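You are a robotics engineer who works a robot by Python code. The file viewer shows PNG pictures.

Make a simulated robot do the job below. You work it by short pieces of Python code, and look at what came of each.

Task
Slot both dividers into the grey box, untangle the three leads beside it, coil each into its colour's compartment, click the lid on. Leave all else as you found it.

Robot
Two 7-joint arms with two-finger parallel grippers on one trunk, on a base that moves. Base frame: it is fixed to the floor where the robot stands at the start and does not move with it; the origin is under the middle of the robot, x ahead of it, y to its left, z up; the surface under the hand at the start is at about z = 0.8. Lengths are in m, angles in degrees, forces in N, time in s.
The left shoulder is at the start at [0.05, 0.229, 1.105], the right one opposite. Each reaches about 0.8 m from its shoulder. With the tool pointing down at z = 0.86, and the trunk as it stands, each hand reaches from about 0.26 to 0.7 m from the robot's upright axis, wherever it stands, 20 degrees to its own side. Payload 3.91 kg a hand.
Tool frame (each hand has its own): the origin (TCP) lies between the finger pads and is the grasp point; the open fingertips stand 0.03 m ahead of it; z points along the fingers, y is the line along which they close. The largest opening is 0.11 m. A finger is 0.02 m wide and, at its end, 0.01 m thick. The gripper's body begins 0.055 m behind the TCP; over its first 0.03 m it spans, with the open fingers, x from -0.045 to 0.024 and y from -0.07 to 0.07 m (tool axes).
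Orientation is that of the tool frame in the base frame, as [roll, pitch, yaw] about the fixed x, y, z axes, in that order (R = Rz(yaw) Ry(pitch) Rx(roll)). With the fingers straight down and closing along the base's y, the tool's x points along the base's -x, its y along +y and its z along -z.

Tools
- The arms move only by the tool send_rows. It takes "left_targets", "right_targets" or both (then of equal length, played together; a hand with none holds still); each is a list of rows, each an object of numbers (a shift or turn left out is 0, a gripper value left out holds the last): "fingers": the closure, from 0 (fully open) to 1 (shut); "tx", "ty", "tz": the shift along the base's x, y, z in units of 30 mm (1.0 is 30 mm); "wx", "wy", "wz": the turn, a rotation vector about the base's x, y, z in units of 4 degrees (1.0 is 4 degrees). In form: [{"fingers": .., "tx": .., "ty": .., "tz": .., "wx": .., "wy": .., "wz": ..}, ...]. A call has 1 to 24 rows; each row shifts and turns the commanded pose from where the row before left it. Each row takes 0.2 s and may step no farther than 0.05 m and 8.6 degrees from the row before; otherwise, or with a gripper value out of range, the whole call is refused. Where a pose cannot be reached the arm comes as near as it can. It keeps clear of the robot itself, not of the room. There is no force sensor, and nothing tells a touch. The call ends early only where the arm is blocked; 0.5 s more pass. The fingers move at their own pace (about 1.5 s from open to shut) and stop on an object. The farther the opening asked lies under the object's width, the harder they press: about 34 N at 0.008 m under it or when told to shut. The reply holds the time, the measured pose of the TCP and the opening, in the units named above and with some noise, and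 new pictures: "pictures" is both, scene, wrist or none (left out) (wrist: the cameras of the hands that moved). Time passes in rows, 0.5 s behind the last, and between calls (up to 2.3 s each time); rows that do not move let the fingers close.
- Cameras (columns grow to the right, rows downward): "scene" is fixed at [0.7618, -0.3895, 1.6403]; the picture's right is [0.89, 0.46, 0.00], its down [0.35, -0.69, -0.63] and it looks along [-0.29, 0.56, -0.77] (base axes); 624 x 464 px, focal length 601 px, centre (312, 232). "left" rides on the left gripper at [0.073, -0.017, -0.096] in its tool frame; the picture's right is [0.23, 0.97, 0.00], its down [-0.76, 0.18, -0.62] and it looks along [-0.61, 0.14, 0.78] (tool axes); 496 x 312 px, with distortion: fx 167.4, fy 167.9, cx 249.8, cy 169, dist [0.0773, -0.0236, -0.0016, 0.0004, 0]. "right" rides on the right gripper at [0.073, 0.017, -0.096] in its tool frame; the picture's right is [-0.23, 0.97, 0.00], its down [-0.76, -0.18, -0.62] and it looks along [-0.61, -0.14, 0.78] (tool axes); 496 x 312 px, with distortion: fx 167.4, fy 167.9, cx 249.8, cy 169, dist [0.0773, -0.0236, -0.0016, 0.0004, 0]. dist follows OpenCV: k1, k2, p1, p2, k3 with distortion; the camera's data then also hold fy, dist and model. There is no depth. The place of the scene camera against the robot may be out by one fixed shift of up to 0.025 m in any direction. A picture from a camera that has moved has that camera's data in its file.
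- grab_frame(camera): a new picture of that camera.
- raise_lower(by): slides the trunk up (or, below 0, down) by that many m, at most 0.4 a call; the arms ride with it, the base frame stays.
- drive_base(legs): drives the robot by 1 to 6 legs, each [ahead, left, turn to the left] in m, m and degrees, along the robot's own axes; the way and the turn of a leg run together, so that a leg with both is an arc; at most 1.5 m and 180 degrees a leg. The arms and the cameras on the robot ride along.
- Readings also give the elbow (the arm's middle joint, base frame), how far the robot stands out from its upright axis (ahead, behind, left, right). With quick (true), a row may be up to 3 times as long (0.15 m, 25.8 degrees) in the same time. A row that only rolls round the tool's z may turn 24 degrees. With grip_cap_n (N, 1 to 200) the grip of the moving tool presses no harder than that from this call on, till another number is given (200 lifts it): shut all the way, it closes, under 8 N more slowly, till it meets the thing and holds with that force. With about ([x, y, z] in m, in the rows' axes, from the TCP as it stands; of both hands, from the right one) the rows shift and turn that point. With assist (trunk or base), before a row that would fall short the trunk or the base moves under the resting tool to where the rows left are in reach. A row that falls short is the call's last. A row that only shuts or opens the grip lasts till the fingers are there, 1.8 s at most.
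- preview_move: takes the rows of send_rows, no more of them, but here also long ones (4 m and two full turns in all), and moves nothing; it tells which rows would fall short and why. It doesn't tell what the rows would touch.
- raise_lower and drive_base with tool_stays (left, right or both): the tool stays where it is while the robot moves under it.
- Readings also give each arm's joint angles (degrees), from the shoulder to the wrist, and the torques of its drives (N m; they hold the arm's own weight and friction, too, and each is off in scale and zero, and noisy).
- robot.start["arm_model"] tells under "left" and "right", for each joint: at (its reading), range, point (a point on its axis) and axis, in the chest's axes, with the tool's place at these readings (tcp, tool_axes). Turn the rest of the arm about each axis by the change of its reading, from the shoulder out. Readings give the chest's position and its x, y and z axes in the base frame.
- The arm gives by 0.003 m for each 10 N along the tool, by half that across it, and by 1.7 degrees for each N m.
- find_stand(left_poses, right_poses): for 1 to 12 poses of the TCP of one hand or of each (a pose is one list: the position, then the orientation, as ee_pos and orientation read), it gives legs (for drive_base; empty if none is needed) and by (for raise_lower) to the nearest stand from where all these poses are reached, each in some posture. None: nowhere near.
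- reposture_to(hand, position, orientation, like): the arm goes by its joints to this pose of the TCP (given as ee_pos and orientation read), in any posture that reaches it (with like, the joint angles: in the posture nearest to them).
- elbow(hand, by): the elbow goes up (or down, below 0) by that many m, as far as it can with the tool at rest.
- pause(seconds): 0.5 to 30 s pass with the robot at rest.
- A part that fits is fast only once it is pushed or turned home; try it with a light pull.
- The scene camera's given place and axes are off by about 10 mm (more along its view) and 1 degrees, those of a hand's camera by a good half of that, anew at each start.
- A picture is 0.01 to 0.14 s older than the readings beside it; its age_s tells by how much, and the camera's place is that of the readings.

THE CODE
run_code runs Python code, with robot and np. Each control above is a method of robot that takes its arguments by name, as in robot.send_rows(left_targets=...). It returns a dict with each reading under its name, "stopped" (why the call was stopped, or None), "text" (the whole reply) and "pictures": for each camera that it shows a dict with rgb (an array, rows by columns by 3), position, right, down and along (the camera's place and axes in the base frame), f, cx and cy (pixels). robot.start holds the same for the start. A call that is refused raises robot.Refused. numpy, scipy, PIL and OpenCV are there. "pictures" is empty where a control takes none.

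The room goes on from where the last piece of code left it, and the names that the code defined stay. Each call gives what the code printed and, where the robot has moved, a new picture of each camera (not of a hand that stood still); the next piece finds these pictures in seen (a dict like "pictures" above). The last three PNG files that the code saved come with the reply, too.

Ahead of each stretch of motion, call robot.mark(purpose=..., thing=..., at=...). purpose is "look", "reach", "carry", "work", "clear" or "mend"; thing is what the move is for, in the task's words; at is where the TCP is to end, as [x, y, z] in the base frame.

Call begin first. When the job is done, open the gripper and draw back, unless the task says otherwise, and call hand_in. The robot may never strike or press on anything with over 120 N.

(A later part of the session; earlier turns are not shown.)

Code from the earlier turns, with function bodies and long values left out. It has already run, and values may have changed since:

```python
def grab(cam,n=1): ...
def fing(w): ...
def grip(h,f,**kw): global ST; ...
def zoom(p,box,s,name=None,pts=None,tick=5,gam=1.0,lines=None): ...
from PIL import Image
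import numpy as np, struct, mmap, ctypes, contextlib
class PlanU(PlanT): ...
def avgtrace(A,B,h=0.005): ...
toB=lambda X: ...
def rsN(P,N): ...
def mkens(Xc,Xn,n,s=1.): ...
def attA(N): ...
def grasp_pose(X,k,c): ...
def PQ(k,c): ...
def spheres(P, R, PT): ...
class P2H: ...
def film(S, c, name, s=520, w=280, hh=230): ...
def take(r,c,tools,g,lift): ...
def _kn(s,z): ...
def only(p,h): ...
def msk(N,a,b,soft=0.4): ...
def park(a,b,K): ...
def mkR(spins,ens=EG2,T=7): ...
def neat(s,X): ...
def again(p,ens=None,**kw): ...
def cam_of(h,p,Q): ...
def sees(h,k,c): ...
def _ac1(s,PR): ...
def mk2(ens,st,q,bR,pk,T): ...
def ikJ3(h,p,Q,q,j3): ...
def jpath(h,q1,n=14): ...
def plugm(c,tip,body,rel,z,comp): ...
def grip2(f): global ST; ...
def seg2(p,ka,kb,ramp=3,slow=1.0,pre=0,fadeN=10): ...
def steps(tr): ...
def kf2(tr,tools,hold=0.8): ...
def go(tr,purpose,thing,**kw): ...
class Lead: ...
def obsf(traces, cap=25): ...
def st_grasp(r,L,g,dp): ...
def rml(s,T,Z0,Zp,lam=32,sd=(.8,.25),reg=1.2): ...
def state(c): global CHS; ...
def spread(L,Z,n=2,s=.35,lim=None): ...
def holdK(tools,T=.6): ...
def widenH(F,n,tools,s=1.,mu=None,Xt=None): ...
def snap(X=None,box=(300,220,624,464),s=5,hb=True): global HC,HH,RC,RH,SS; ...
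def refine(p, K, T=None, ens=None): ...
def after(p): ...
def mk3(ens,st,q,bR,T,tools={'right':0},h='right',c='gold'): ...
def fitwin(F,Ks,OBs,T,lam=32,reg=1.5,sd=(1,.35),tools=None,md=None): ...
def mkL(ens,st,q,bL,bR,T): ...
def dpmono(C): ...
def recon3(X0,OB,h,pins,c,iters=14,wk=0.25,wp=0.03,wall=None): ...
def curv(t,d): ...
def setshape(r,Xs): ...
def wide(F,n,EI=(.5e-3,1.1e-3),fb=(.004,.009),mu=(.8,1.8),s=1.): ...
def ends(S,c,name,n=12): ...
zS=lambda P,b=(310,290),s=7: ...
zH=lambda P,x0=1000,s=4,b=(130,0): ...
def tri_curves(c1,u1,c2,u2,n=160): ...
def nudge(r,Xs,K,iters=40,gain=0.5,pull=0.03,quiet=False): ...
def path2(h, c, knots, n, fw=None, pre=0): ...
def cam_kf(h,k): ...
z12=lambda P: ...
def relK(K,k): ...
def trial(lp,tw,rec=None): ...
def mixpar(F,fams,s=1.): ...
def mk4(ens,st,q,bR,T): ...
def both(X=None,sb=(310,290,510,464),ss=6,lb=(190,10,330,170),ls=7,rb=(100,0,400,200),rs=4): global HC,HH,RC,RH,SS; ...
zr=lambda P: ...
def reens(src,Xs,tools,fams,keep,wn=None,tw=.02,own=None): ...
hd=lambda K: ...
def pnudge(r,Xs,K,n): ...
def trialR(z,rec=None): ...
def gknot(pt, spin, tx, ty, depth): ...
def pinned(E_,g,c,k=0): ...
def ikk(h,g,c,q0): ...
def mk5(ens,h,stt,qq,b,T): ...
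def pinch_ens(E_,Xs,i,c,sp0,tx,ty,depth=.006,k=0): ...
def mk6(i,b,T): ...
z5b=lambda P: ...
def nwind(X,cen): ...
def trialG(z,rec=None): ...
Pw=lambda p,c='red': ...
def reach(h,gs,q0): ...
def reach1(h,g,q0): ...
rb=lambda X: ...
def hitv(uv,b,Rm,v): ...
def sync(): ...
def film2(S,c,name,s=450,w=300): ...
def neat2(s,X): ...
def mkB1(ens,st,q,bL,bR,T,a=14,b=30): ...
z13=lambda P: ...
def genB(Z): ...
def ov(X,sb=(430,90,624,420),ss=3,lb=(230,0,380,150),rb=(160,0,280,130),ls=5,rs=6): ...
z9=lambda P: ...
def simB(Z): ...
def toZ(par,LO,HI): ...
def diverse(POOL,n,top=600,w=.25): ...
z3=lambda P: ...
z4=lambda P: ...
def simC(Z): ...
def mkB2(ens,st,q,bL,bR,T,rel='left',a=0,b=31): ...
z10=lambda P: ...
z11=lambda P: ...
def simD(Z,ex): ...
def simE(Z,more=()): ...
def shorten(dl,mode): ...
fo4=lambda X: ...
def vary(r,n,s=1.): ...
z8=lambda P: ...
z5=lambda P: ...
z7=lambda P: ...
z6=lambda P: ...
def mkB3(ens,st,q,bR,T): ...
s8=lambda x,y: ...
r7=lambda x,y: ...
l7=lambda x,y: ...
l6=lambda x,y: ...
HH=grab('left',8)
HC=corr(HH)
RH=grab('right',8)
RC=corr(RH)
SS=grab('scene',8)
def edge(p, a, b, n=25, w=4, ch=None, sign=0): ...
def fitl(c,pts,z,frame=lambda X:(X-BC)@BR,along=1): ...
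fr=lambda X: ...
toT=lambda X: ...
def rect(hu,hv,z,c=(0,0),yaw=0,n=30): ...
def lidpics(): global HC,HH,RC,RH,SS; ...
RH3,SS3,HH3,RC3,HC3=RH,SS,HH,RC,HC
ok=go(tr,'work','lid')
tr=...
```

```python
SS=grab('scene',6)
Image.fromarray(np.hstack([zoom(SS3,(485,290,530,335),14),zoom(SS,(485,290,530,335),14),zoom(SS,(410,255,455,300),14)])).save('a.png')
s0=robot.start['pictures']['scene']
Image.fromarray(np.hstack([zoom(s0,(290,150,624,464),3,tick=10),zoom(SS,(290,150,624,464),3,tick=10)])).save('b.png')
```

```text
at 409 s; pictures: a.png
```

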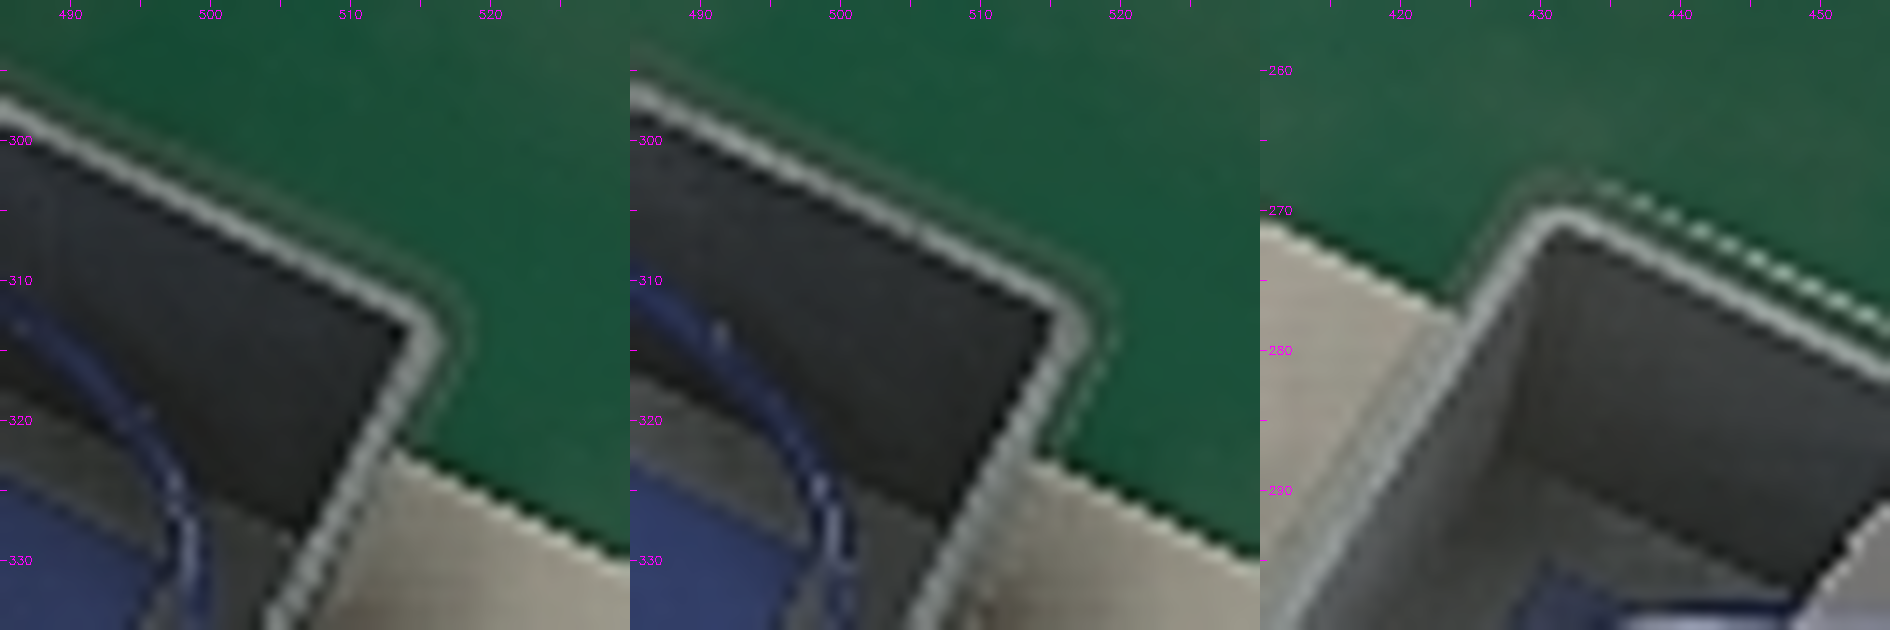

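```python
s0=robot.start['pictures']['scene']; print(s0['rgb'].shape)
Image.fromarray(np.hstack([zoom(s0,(250,100,624,464),2,tick=10),zoom(SS,(250,100,624,464),2,tick=10)])).save('cmp.png')
```

```text
(464, 624, 3)
at 409 s; pictures: cmp.png
```

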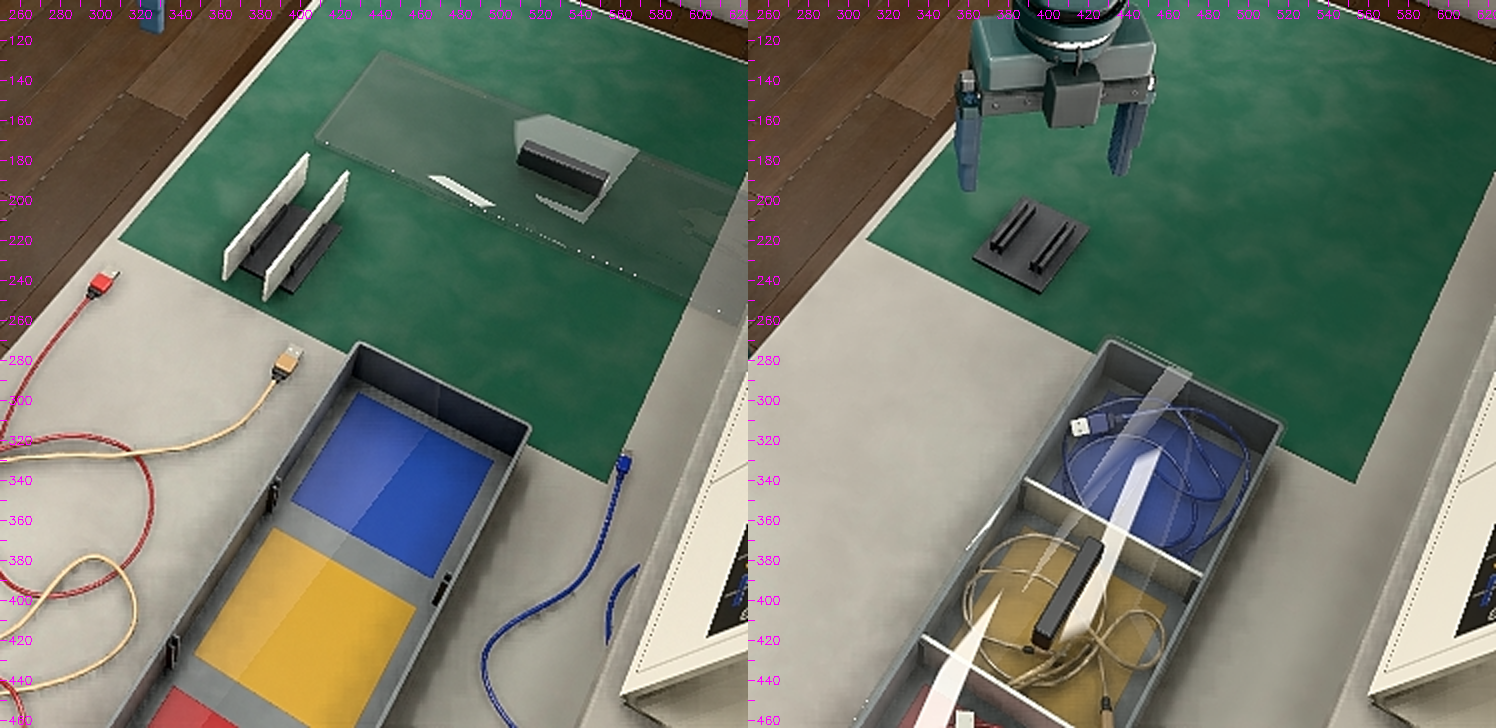

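Request:
hand_in()

```text
Handed in.
```

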